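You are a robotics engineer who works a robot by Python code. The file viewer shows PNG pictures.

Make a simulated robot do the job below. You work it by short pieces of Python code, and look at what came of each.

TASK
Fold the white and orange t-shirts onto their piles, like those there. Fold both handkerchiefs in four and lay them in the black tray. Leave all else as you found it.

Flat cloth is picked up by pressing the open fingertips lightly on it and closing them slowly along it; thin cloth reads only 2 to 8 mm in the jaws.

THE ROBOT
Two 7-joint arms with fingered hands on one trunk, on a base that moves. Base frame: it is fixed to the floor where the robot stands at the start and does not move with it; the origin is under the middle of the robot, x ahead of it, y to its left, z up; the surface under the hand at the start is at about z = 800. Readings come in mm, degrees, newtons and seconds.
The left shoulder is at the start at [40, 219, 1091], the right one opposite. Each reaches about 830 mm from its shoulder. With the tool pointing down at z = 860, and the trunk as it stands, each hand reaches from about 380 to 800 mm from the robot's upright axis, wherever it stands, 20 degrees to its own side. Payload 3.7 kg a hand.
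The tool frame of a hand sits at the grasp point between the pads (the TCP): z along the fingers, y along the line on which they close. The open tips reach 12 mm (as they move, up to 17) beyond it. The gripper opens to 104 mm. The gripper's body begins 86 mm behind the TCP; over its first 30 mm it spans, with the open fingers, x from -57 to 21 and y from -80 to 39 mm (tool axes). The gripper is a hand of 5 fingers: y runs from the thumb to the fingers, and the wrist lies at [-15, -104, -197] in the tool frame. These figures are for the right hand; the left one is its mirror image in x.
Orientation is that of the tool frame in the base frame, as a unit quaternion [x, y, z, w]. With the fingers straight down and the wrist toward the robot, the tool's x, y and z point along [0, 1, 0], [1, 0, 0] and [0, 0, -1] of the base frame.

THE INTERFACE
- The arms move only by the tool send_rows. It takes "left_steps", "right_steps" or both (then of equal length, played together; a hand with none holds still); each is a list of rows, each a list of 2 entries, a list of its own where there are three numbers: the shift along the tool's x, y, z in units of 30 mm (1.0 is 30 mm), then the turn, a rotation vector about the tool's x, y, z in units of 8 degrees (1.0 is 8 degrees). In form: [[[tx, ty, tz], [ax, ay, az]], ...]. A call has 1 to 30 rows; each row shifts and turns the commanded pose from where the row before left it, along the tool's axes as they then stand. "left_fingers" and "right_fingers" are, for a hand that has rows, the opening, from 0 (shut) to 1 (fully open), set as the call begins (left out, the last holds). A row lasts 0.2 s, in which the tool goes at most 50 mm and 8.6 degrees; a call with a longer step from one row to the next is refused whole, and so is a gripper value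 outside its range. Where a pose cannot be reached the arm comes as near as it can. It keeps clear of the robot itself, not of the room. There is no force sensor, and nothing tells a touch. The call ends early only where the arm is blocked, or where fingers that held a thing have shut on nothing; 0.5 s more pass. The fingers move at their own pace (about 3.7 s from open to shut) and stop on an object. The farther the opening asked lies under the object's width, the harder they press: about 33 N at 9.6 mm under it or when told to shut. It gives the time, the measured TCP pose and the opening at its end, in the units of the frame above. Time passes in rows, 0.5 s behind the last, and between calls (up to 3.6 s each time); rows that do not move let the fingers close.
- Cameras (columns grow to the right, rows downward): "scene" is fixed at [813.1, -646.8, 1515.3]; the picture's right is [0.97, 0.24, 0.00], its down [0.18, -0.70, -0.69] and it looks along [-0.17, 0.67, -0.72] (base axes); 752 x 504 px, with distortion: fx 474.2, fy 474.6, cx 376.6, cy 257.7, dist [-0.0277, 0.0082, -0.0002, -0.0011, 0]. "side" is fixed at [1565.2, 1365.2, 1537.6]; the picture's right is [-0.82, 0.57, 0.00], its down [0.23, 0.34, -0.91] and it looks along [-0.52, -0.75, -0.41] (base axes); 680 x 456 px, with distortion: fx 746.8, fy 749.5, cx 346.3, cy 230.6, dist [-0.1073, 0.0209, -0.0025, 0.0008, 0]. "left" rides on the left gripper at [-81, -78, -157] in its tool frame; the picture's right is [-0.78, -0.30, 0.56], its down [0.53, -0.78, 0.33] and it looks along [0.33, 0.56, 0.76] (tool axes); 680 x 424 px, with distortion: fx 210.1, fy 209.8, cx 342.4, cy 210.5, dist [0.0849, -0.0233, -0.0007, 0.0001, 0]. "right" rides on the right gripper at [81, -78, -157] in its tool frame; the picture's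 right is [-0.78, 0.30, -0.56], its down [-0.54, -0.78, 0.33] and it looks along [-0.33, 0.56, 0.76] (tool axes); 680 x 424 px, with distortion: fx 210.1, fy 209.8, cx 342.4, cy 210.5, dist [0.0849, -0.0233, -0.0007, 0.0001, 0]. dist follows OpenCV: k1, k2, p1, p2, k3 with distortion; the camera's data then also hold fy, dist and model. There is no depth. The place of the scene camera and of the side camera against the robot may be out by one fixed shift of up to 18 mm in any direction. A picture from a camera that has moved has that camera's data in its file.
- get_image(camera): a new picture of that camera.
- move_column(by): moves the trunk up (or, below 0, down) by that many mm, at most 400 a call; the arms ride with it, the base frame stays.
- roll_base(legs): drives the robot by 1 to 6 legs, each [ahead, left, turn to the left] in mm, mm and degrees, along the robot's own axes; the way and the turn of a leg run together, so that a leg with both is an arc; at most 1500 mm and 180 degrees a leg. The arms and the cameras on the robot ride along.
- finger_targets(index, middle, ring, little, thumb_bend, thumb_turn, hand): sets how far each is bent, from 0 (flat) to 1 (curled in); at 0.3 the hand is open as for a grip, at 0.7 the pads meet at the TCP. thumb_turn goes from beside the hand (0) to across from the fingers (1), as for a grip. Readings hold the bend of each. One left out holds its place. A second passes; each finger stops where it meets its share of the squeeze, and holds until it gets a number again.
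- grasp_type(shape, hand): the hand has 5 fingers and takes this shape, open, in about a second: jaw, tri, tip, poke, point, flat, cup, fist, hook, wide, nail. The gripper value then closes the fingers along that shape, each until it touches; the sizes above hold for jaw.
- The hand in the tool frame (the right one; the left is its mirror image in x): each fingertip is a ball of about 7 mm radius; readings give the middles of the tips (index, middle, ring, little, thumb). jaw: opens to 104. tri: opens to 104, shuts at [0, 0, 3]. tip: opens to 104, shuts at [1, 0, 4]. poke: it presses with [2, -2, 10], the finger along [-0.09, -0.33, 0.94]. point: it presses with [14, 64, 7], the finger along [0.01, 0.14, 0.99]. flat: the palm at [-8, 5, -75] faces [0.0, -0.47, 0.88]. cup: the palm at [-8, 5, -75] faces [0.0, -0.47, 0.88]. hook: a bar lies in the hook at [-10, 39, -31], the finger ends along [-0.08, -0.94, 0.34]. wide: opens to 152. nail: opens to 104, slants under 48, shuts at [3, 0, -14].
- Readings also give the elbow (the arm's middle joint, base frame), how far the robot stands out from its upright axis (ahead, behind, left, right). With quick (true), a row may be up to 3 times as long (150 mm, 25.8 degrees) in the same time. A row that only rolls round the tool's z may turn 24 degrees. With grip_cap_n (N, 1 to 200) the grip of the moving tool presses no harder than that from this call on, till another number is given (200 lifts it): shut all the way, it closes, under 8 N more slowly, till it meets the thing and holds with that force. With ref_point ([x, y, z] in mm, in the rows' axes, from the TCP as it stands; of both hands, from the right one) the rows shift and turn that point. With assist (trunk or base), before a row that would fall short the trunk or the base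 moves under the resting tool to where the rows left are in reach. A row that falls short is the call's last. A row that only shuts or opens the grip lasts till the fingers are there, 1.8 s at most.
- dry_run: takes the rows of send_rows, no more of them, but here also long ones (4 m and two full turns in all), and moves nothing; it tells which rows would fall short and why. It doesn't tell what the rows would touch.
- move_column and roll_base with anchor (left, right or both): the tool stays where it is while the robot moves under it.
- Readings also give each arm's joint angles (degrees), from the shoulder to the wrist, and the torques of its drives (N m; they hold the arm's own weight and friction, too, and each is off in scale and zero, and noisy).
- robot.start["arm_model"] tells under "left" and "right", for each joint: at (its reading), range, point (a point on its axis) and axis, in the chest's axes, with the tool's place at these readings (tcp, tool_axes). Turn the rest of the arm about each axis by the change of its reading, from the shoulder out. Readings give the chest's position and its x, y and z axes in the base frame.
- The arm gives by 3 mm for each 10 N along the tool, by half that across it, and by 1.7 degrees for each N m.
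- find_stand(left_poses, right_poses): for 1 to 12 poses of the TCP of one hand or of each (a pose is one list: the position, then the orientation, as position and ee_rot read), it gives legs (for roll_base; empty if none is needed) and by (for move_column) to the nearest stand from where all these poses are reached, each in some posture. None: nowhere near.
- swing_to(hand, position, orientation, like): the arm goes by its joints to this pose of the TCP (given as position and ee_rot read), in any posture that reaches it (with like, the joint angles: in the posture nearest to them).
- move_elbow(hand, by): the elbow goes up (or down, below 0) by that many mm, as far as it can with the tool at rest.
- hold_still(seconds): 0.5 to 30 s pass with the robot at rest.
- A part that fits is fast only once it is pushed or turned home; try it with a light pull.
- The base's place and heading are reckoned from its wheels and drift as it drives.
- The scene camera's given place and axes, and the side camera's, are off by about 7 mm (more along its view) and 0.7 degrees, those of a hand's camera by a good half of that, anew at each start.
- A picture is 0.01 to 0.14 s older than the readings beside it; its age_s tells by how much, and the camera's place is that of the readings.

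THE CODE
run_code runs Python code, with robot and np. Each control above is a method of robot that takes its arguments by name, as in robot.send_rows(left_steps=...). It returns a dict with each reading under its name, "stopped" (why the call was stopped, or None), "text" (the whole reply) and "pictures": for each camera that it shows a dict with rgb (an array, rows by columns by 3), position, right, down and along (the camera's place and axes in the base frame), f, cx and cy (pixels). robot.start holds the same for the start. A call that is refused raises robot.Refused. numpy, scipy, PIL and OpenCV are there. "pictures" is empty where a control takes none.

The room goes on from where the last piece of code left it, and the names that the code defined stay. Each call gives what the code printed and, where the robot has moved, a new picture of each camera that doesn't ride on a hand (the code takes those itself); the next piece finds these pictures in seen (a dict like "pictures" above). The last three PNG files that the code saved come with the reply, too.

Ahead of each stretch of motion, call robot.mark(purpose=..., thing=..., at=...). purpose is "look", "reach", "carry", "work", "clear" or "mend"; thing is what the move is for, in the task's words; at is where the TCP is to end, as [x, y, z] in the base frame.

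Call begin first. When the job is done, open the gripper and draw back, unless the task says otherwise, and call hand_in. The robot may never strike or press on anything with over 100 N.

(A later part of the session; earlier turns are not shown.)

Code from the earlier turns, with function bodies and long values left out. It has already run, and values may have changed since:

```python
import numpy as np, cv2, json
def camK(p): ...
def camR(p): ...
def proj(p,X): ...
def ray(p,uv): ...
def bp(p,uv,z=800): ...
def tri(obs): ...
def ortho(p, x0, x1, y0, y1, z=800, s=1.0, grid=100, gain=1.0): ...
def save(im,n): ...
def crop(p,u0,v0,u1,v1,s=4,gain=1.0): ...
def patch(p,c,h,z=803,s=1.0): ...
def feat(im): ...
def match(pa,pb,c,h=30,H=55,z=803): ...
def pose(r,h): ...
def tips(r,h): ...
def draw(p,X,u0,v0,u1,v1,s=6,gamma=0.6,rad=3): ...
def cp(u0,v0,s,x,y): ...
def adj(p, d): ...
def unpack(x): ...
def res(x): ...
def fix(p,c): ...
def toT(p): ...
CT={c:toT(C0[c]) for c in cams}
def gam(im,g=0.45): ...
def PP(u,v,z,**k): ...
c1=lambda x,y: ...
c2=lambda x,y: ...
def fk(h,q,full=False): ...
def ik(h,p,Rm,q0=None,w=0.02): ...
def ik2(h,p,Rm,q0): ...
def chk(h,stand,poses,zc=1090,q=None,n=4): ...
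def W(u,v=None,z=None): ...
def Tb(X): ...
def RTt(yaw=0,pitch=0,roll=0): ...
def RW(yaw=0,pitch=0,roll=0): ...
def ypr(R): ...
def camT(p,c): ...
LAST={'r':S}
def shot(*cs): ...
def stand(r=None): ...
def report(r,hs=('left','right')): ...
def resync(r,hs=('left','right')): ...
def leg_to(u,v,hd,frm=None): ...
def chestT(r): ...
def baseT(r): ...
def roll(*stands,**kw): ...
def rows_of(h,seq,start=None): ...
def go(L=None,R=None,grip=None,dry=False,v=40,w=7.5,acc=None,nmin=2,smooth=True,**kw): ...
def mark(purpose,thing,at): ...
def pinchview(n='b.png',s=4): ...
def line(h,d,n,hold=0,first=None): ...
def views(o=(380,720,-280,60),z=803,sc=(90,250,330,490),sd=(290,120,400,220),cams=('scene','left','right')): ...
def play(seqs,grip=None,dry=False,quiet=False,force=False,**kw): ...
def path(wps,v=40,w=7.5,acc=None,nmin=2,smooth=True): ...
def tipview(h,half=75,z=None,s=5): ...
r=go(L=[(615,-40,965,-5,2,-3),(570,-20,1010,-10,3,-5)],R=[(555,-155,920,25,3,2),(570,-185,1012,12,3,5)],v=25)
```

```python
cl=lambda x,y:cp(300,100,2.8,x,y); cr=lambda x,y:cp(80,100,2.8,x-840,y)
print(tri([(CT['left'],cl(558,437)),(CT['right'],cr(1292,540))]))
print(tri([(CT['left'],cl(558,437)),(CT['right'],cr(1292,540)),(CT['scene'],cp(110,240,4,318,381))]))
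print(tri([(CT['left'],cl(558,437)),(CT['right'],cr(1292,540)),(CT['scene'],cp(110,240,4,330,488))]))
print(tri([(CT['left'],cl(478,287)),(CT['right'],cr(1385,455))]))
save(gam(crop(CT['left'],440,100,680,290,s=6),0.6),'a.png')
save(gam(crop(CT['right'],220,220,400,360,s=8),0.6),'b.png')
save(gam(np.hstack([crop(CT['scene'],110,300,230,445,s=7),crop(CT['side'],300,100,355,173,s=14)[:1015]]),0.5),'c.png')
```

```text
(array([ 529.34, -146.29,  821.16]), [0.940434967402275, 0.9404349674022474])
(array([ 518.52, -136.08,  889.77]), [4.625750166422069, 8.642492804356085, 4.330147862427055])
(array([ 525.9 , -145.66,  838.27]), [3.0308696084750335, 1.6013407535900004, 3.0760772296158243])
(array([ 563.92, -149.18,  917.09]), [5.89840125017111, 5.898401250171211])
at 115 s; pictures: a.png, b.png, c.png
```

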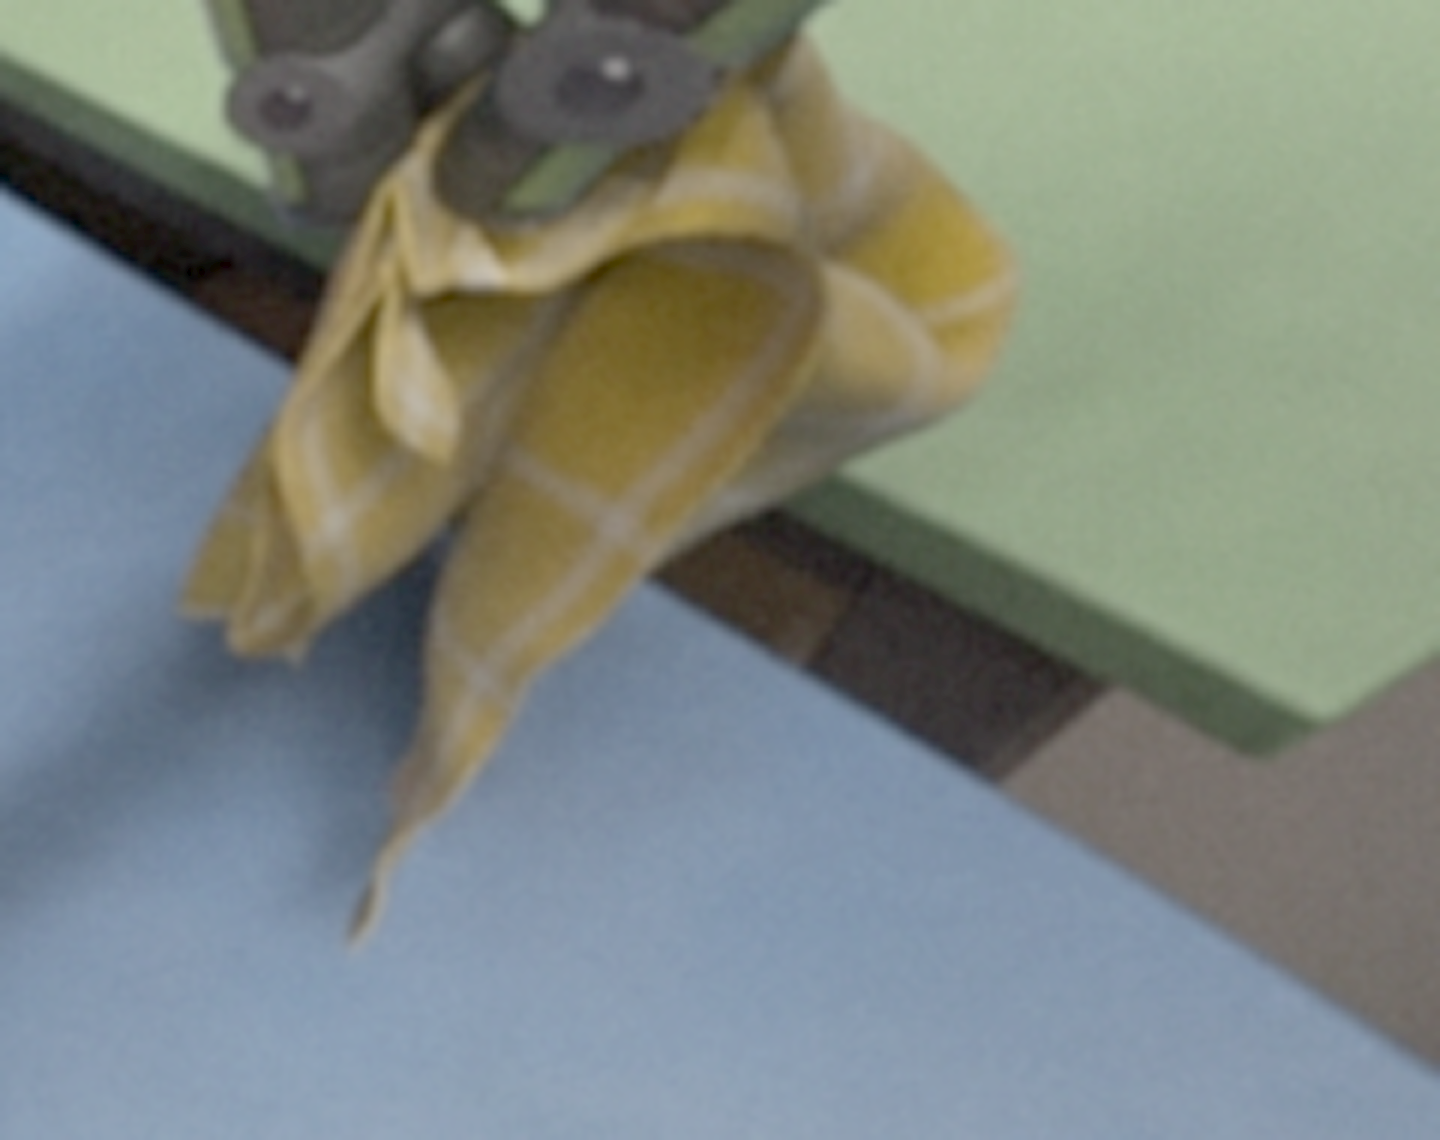

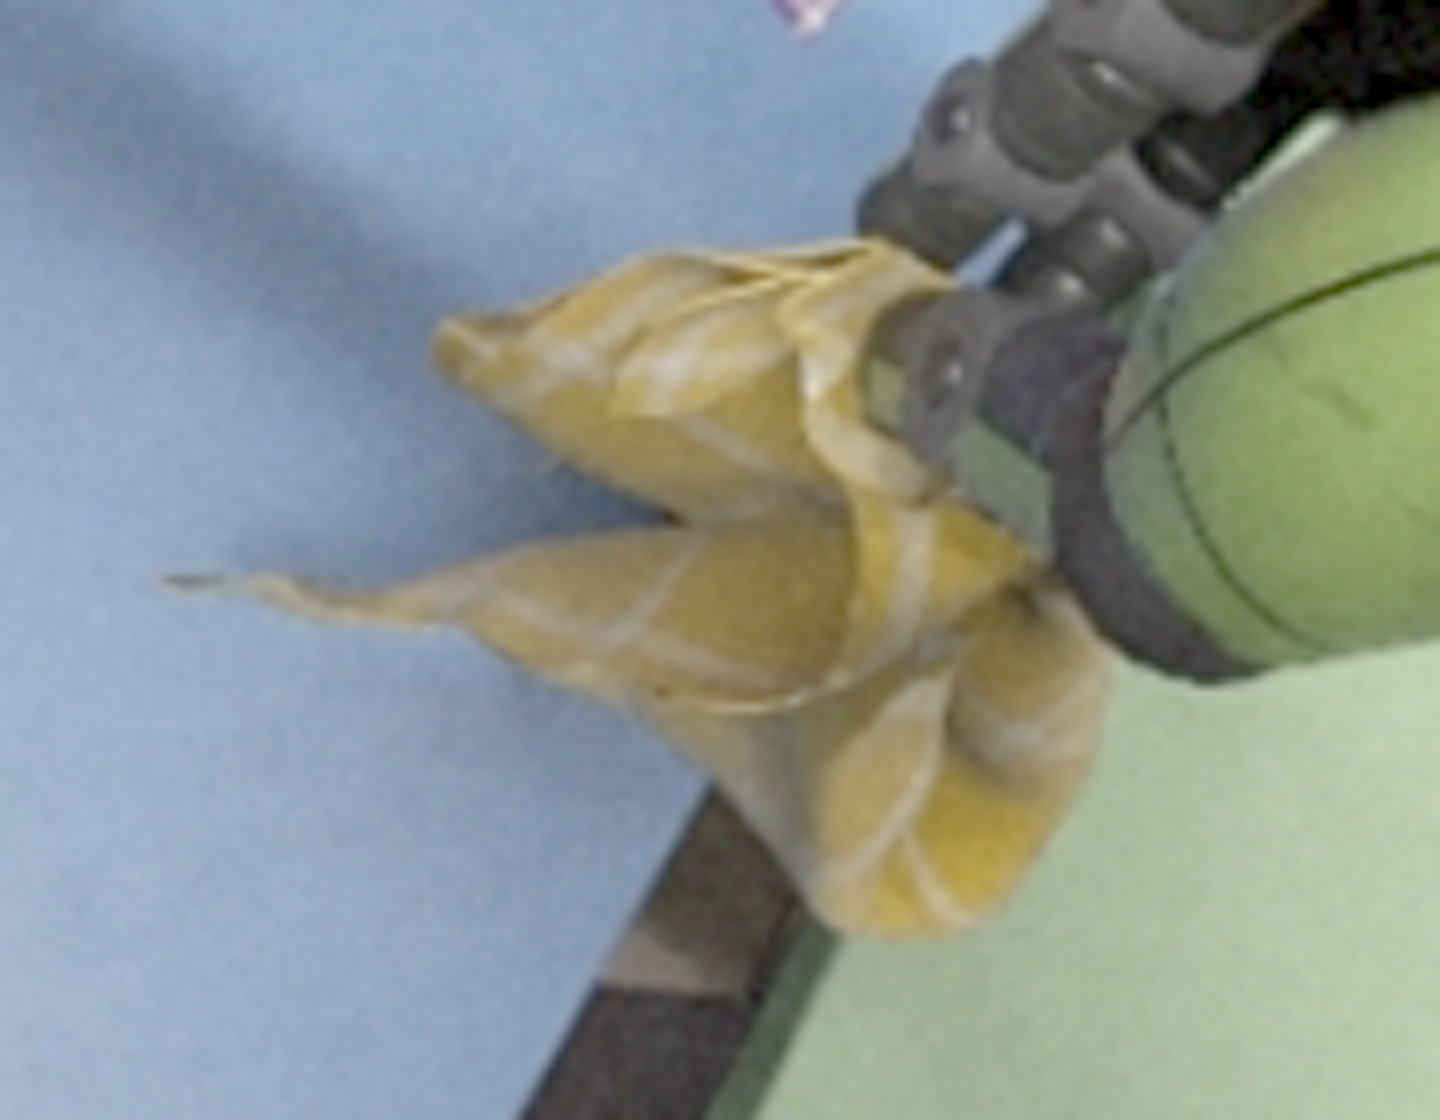

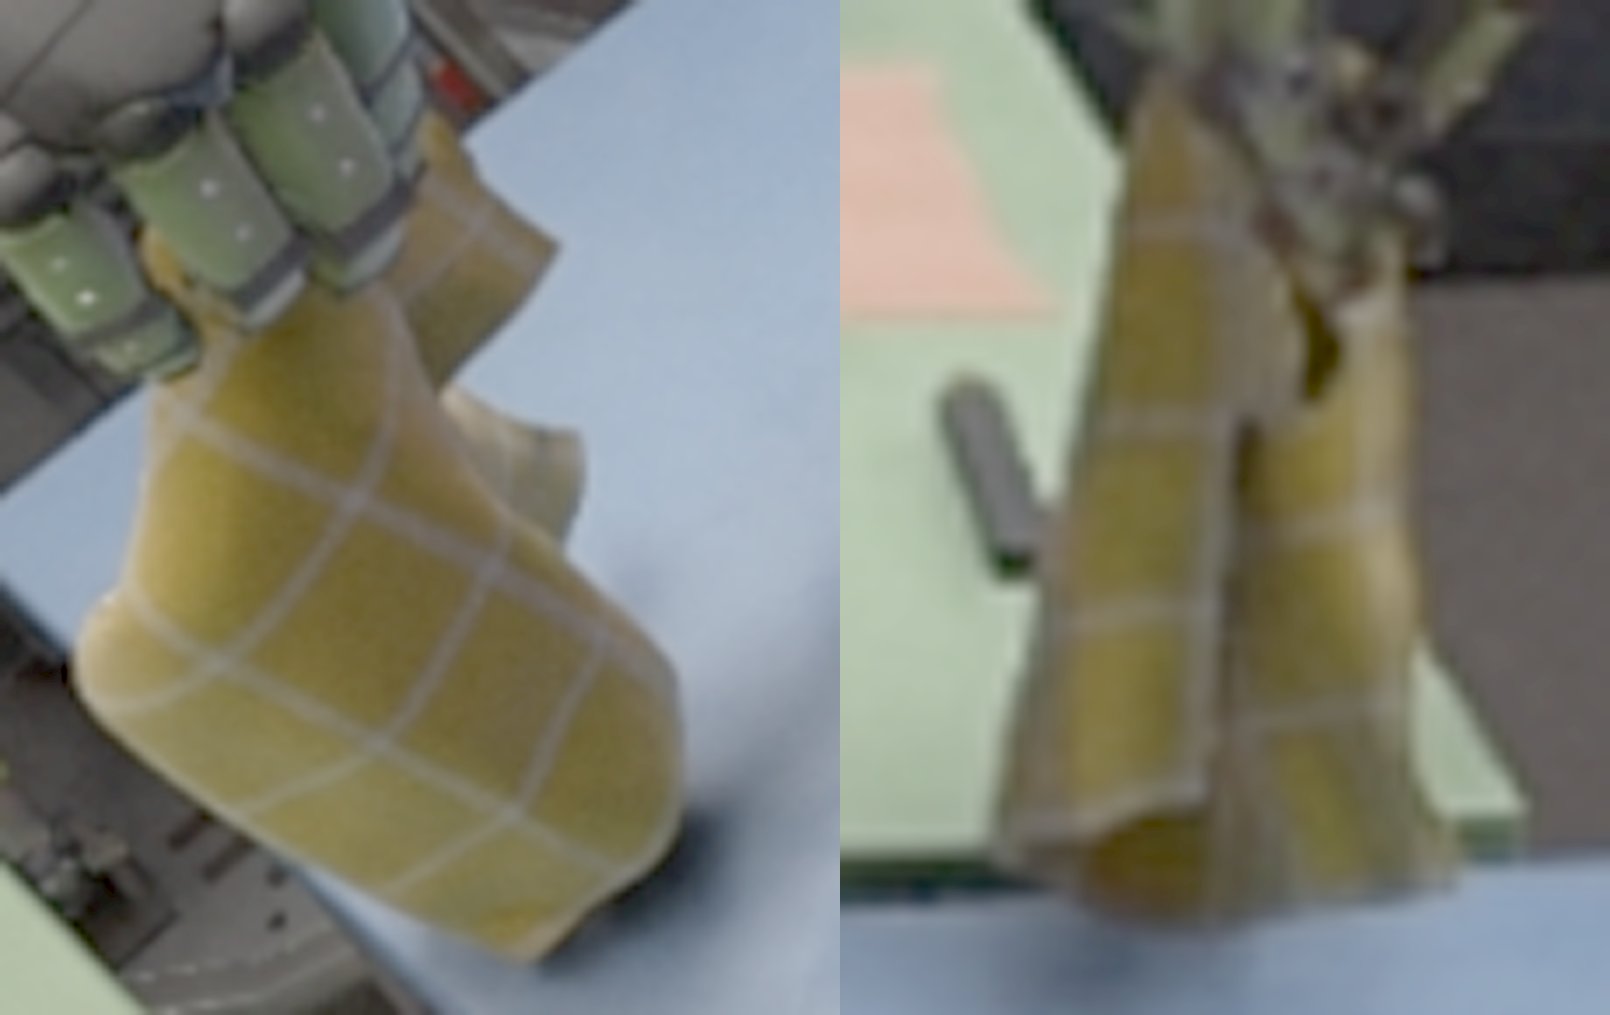

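```python
mark('mend','yellow handkerchief',(527,-65,925))
r=go(L=[(545,-20,960,-5,2,-35),(527,-65,925,0,0,-60)],R=[(570,-175,1035,12,3,5),(570,-165,1060,12,3,5)],v=20,grip={'left':46})
shot('scene','side','left','right')
save(gam(np.hstack([crop(CT['scene'],110,240,310,430,s=4),crop(CT['side'],285,80,385,175,s=8)]),0.6),'a.png')
save(gam(np.hstack([crop(CT['left'],300,100,600,400,s=2.8),crop(CT['right'],130,130,430,424,s=2.8*300/294)[:840]]),0.7),'b.png')
```

```text
left [525.  -64.5 924.8] ypr [  0.1   0.1 -59.9] dev [-2.   0.5 -0.2] grip 46.7 q [ 54  45 -58 107  63 -35  75] tipz [928.6 908.5 900.7 893.9 923.9]
right [ 569.2 -165.9 1060.1] ypr [12.5  3.2  5.2] dev [-0.8 -0.9  0.1] grip 0.0 q [  99   28  -73   88 -110   81 -131] tipz [1057.2 1054.7 1060.8 1069.1 1057.2]
t 118.7 stand [ -10.1 -106.9    0.3] chest z 1090.6
at 119 s; pictures: scene, side, a.png, b.png
```

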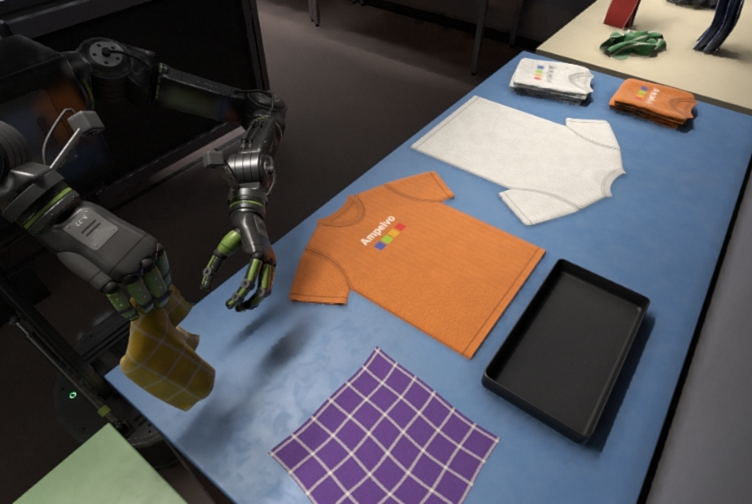

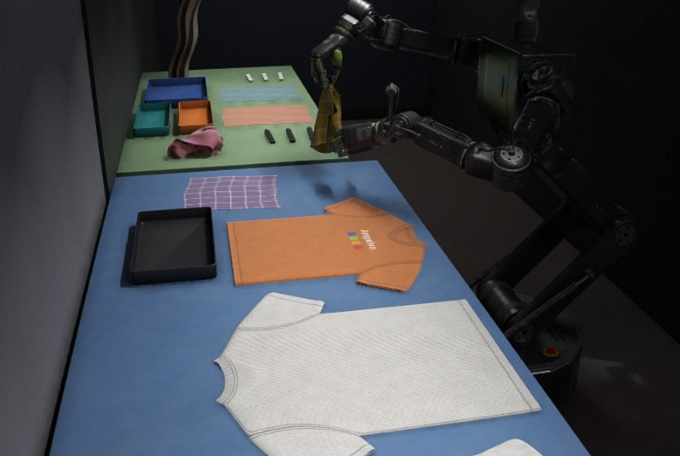

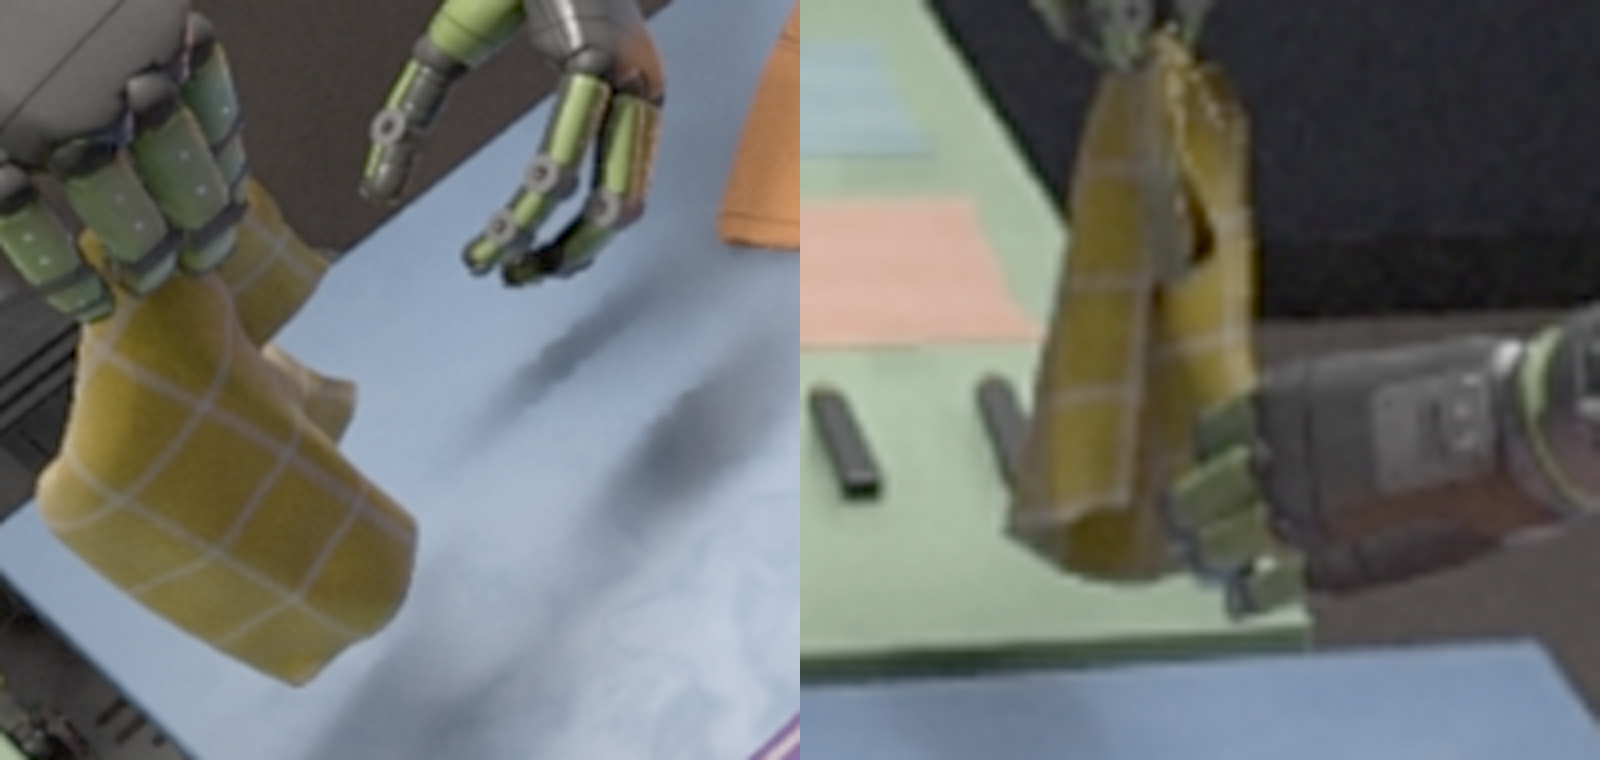

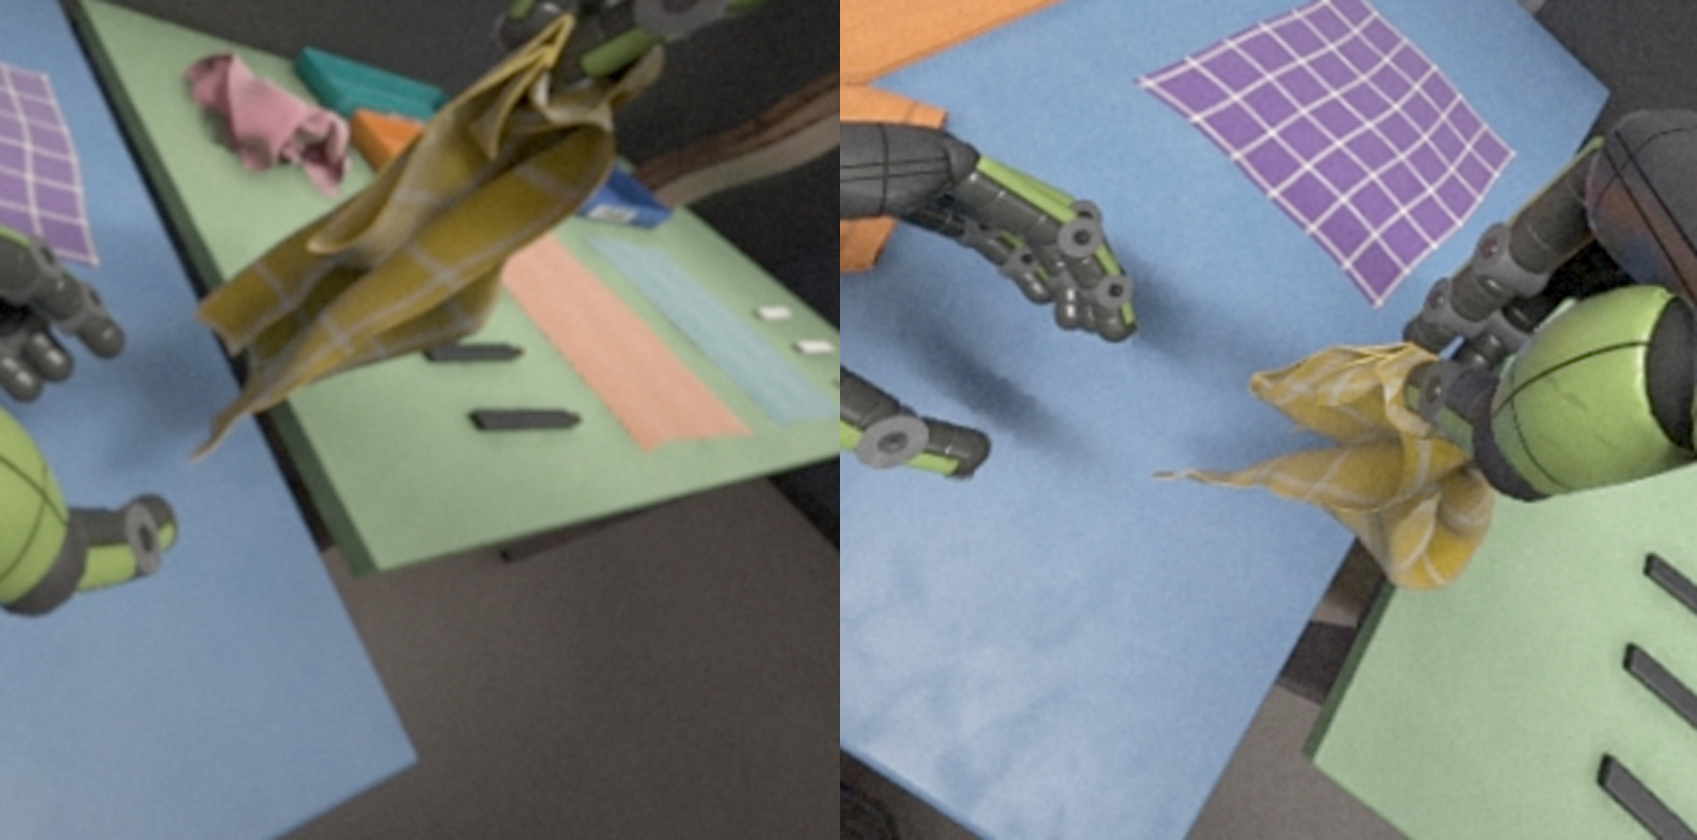

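```python
s2=2.8*300/294
print(tri([(CT['left'],cp(300,100,2.8,193,460)),(CT['right'],cp(130,130,s2,1152-840,475))]))
print(tri([(CT['left'],cp(300,100,2.8,193,460)),(CT['right'],cp(130,130,s2,1152-840,475)),(CT['scene'],cp(110,240,4,355,383))]))
print(tri([(CT['left'],cp(300,100,2.8,193,460)),(CT['right'],cp(130,130,s2,1152-840,475)),(CT['scene'],cp(110,240,4,338,440))]))
print('cross1',tri([(CT['left'],cp(300,100,2.8,343,343)),(CT['right'],cp(130,130,s2,1318-840,495))]))
print('cross2',tri([(CT['left'],cp(300,100,2.8,440,277)),(CT['right'],cp(130,130,s2,1318-840,495))]))
print(Tb(tips(LAST['r'],'left')))
save(gam(crop(CT['left'],340,180,480,300,s=9),0.6),'a.png')
save(gam(crop(CT['right'],220,250,360,350,s=9),0.6),'b.png')
```

```text
(array([ 527.32, -127.68,  874.86]), [2.075785134967244, 2.0757851349671737])
(array([ 525.49, -123.97,  881.87]), [2.287450542961512, 4.341649427579964, 2.646596667353911])
(array([ 529.21, -133.36,  866.11]), [3.4471950482772193, 5.441040021222531, 5.055746916633756])
cross1 (array([ 550.61, -189.31,  927.08]), [2.051011717999088, 2.0510117179991356])
cross2 (array([ 537.35, -175.34,  983.29]), [3.206243497129015, 3.206243497129114])
[[555.6  -71.37 928.59]
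 [558.32 -60.09 908.55]
 [555.02 -50.11 900.69]
 [558.21 -32.67 893.92]
 [494.61 -67.04 923.88]]
at 119 s; pictures: a.png, b.png
```

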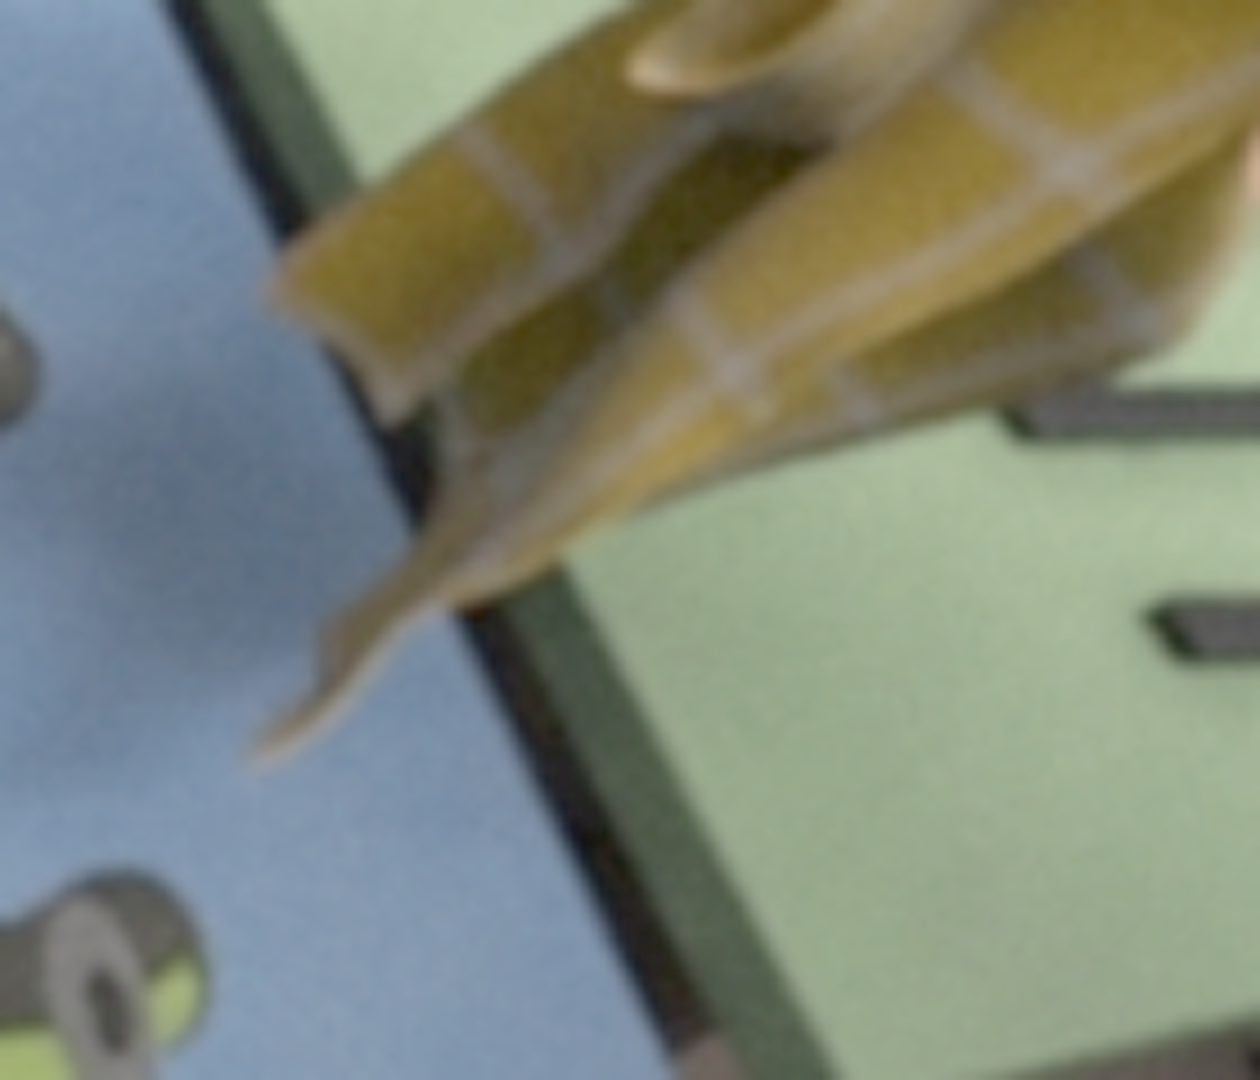

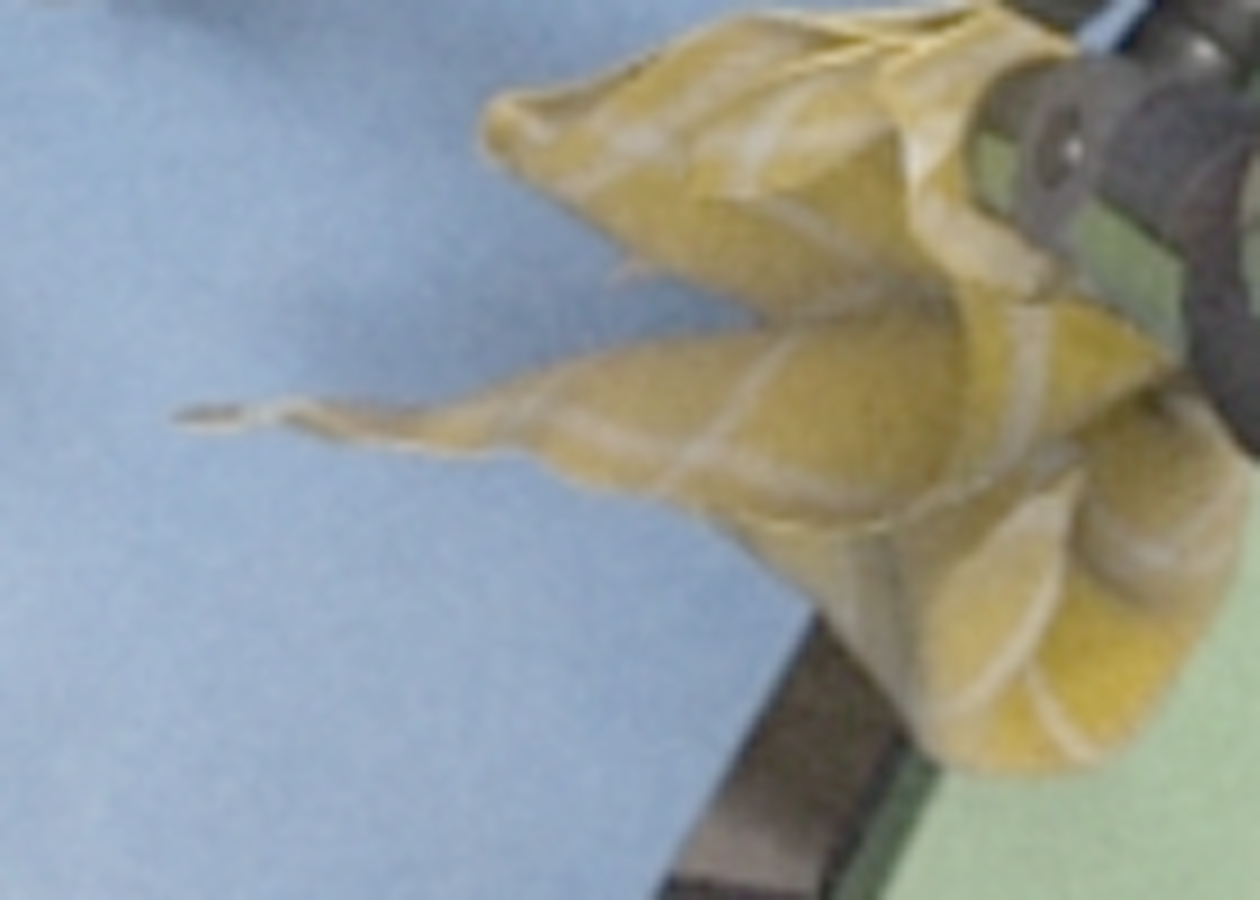

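```python
mark('mend','yellow handkerchief',(536,-142,885))
R_=RTt(18,0,-70); zdir=R_.apply([0,0,1]); G=np.array([537,-142,885.])
r=go(L=[(*(G-55*zdir),18,0,-70),(*G,18,0,-70)],v=14,grip=32)
shot('scene','side','left','right')
save(gam(np.hstack([crop(CT['scene'],130,260,280,420,s=5),crop(CT['side'],295,100,375,180,s=10)]),0.6),'a.png')
save(gam(np.hstack([crop(CT['left'],280,170,430,320,s=5.5),crop(CT['right'],190,210,340,360,s=5.5)]),0.6),'b.png')
```

```text
left [ 535.3 -141.8  883.7] ypr [ 18.1   0.3 -69.6] dev [-1.7  0.2 -1.3] grip 30.7 q [ 33  23 -47 108  11 -42 107] tipz [887.8 871.7 858.7 847.6 883.4]
t 121.7 stand [ -10.1 -106.9    0.3] chest z 1090.1
at 122 s; pictures: scene, side, a.png, b.png
```

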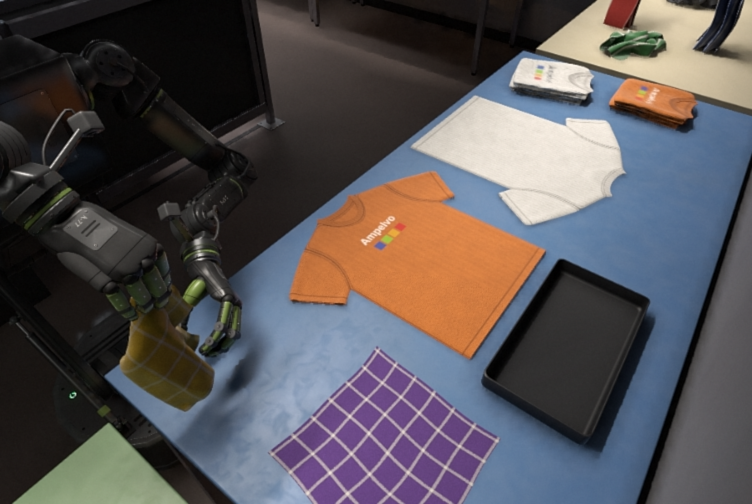

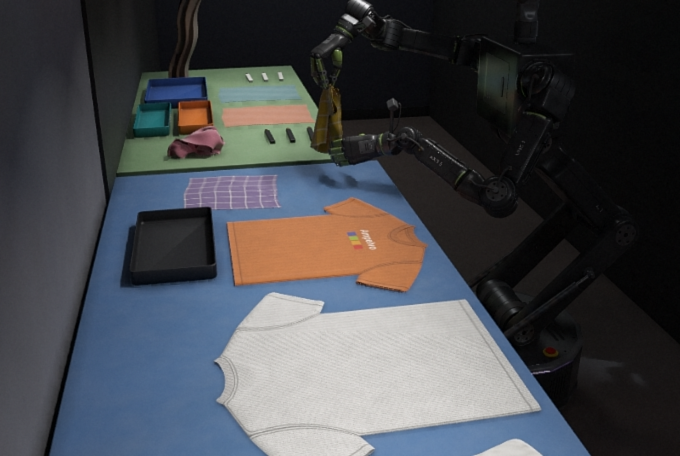

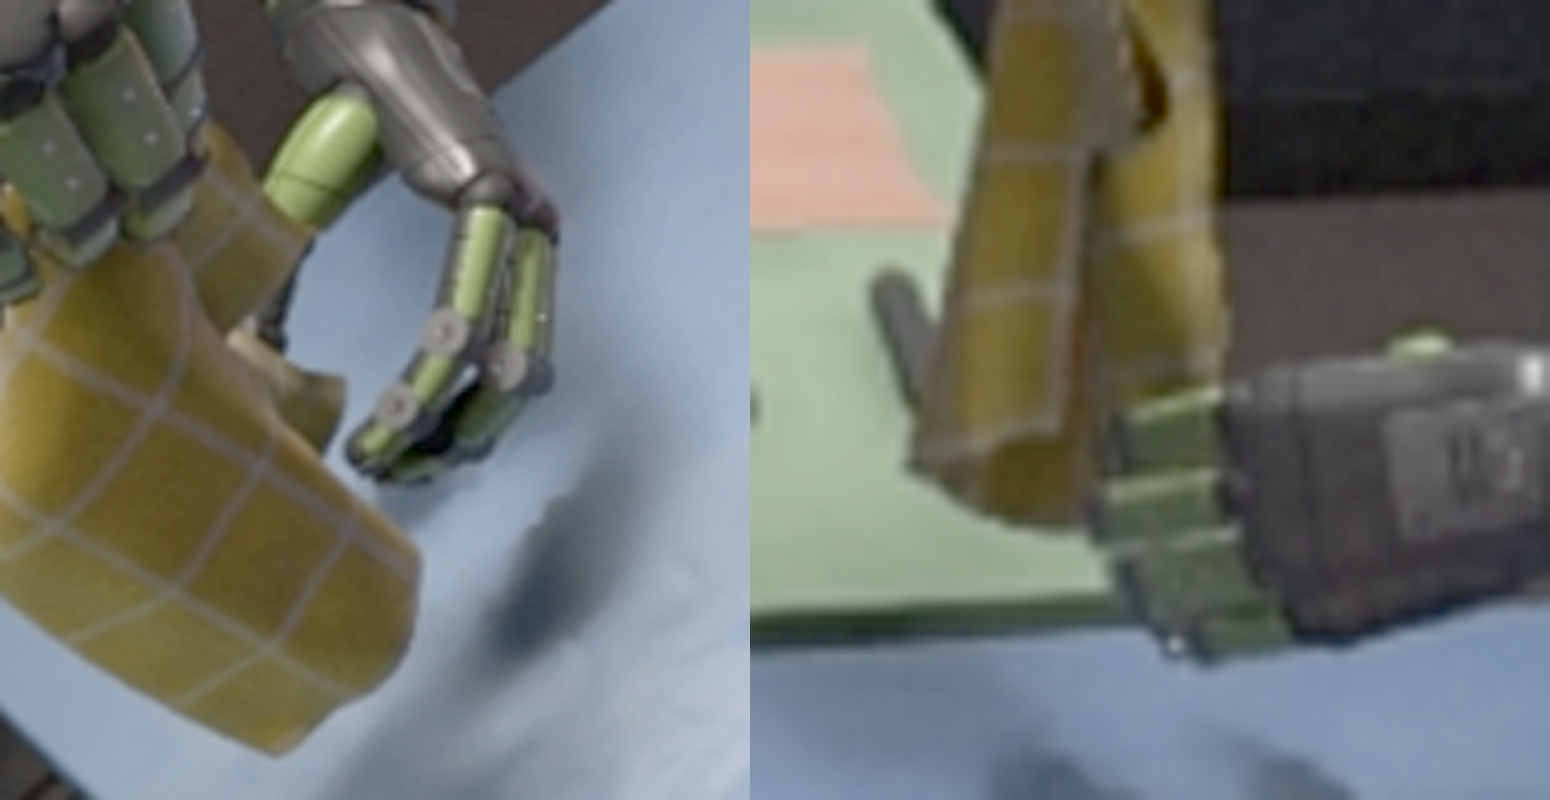

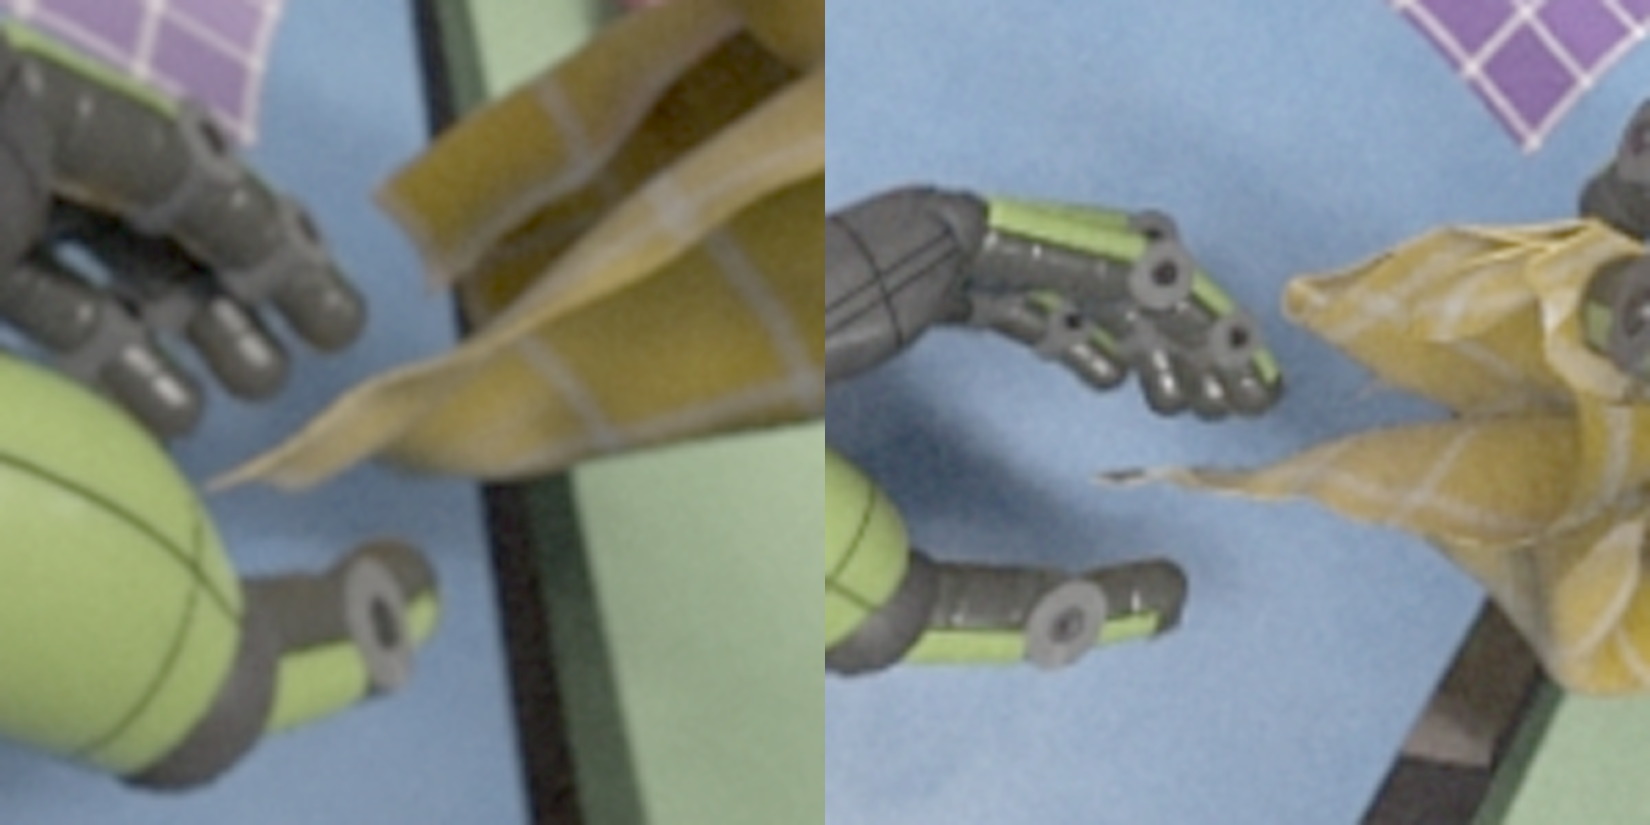

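```python
mark('mend','yellow handkerchief',(540,-50,1150))
r=play({'left':line('left',(0,0,0),6)},grip=0)
print(r['left_fingertips'])
r=go(L=[(545,-90,930,12,0,-60),(550,-45,1040,0,5,-45)],R=[(570,-170,1055,12,3,8),(570,-190,1030,12,3,15)],v=25)
shot('left'); A=gam(crop(CT['left'],280,170,480,370,s=4),0.6)
r=play({'right':line('right',(0,0,0),4)},grip=34)
r=go(L=[(540,-50,1150,0,10,-40)],R=[(555,-230,1000,8,0,35)],v=25,grip={'right':44})
shot('scene','side','left','right')
save(gam(np.hstack([crop(CT['scene'],100,150,330,420,s=3.2),crop(CT['side'],280,50,385,185,s=6.4)]),0.6),'a.png')
save(gam(np.hstack([crop(CT['left'],240,124,540,424,s=2.8),crop(CT['right'],60,60,360,360,s=2.8)]),0.6),'b.png')
```

```text
left [ 535.2 -141.7  884. ] ypr [ 18.1   0.3 -69.6] dev [-1.8  0.3 -1. ] grip 0.0 q [ 33  23 -47 108  11 -42 107] tipz [889.6 873.8 858.5 847.5 880. ]
t 124.4 stand [ -10.1 -106.9    0.3] chest z 1090.1
[[-7.1, -0.3, 3.0], [9.0, 4.9, 5.0], [27.3, 0.1, -0.2], [43.6, 3.1, -12.6], [3.5, -2.0, 2.1]]
left [ 546.9  -45.1 1038.8] ypr [  0.2   5.  -44.9] dev [-3.1 -0.1 -1.2] grip 0.0 q [ 72  41 -52 105  66 -61  71] tipz [1040.9 1029.4 1019.7 1017.3 1035.6]
right [ 569.5 -190.5 1029.7] ypr [12.5  3.  15. ] dev [-0.5 -0.5 -0.3] grip 0.0 q [  92   36  -70   91 -106   73 -132] tipz [1028.  1022.3 1026.  1031.  1026.8]
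t 127.6 stand [ -10.1 -106.9    0.3] chest z 1090.5
right [ 569.5 -190.6 1029.7] ypr [12.5  3.  15. ] dev [-0.5 -0.6 -0.3] grip 34.2 q [  92   36  -70   91 -106   73 -132] tipz [1029.1 1024.1 1024.1 1031.6 1025.7]
t 129.4 stand [ -10.1 -106.9    0.3] chest z 1090.5
left [ 537.3  -51.1 1149.5] ypr [ -0.2  10.3 -39.7] dev [-2.7 -1.1 -0.5] grip 0.0 q [ 88  36 -51 101  69 -72  71] tipz [1151.  1140.9 1132.5 1132.2 1146.4]
right [ 554.8 -231.1 1000.6] ypr [ 8.  -0.  35.2] dev [-0.2 -1.1  0.6] grip 43.2 q [  79   48  -63   95  -95   60 -131] tipz [1001.   990.9  984.9  986.3  998.1]
t 131.4 stand [ -10.1 -106.9    0.3] chest z 1090.1
at 132 s; pictures: scene, side, a.png, b.png
```

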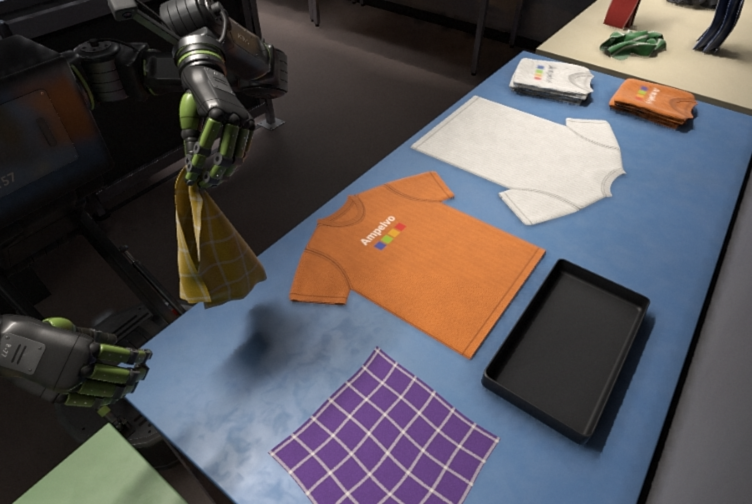

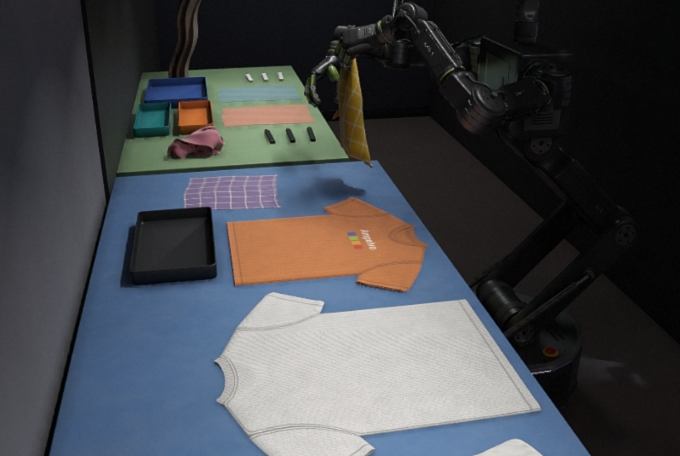

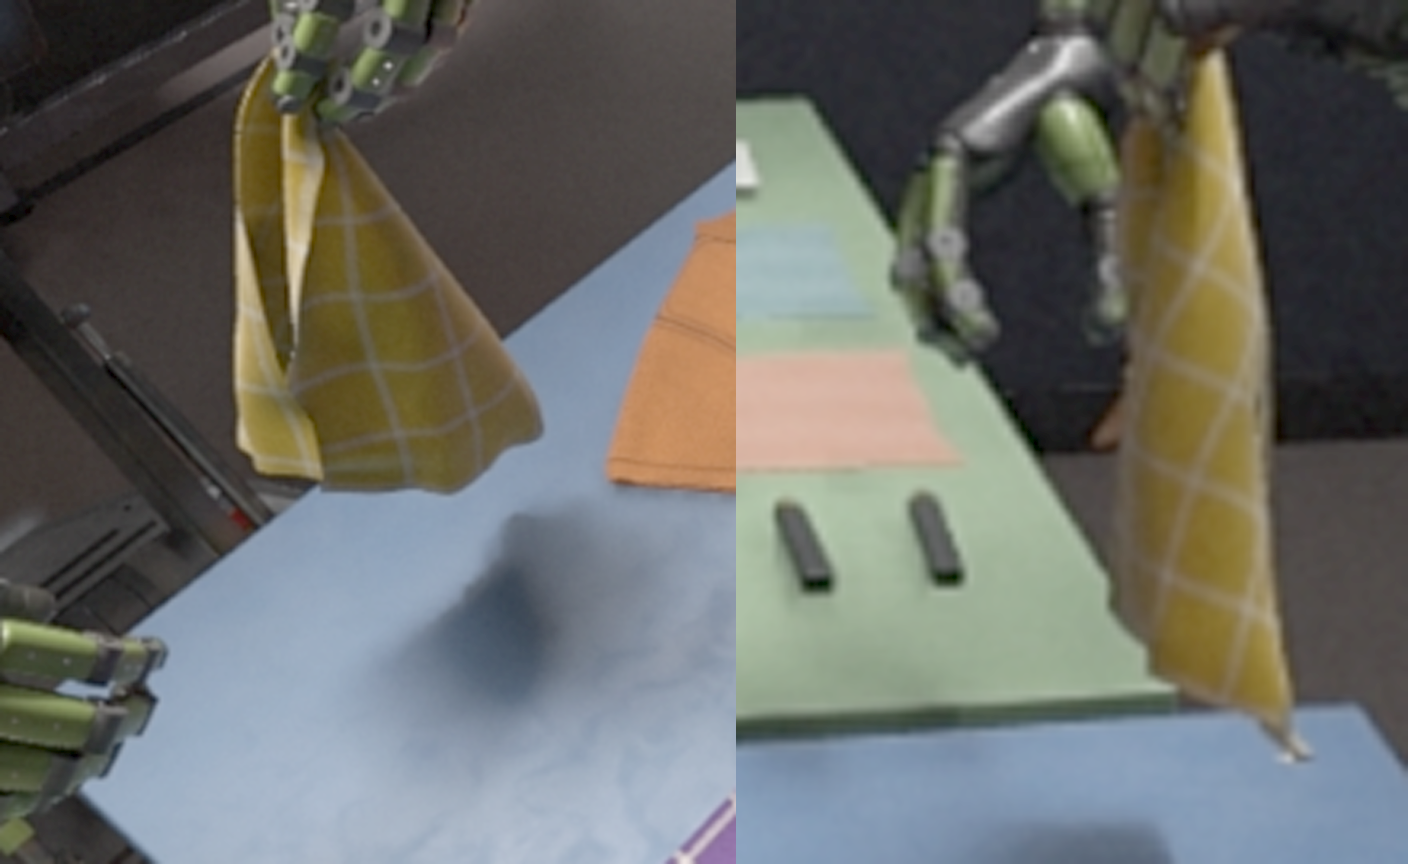

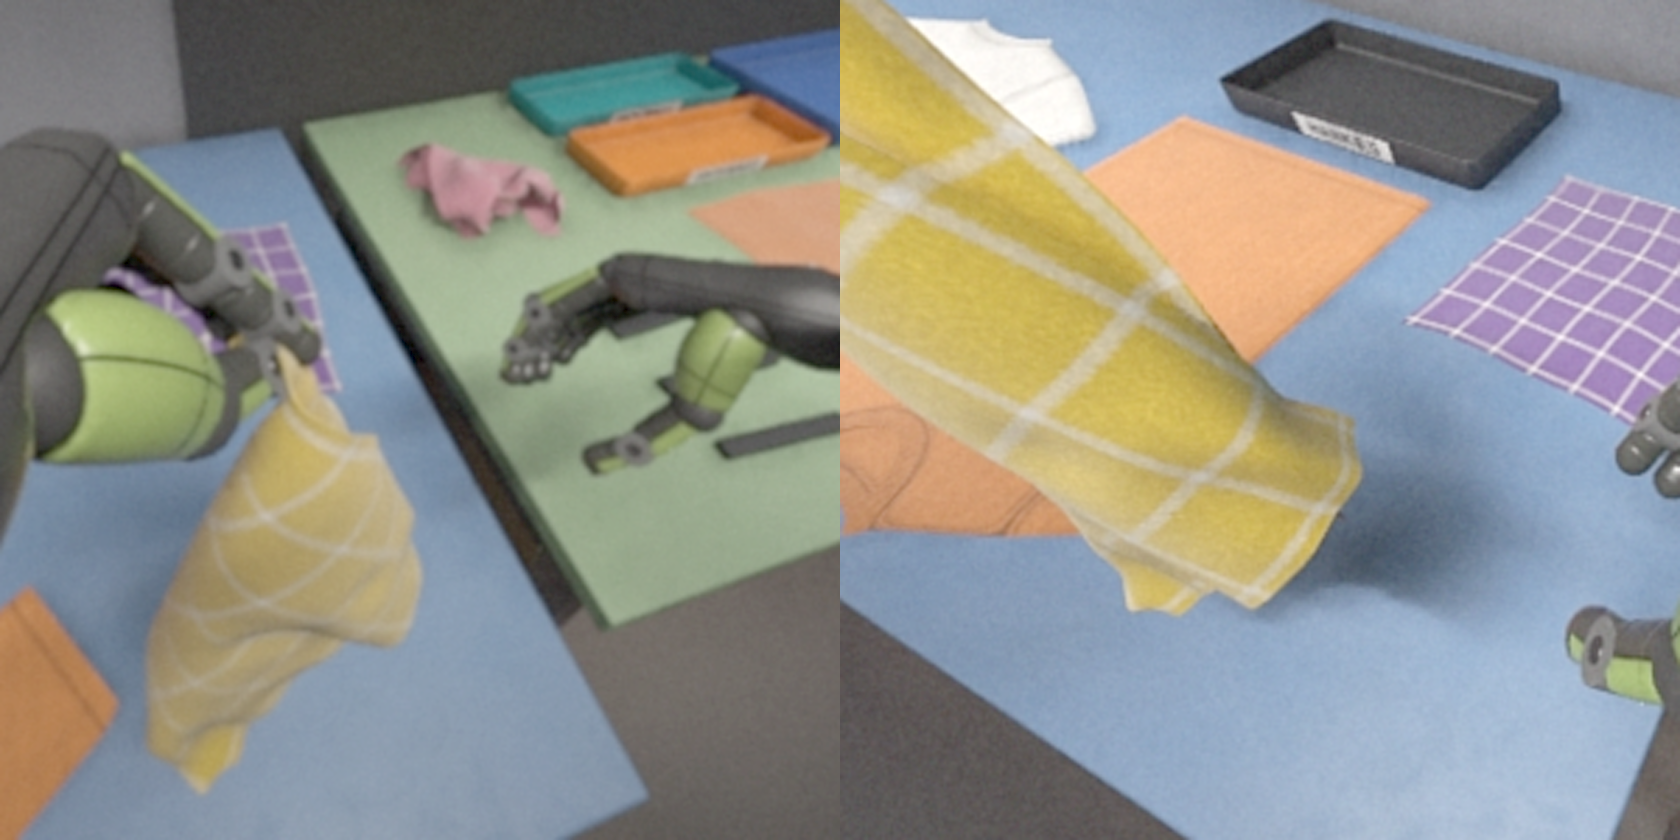

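```python
shot('scene','side','left','right')
save(gam(np.hstack([crop(CT['scene'],160,160,290,330,s=6),crop(CT['side'],305,50,395,177,s=8.04)[:1020]]),0.55),'a.png')
save(gam(crop(CT['left'],260,220,420,424,s=5),0.6),'b.png')
save(gam(crop(CT['right'],0,0,360,330,s=3.5),0.7),'c.png')
```

```text
at 136 s; pictures: a.png, b.png, c.png
```

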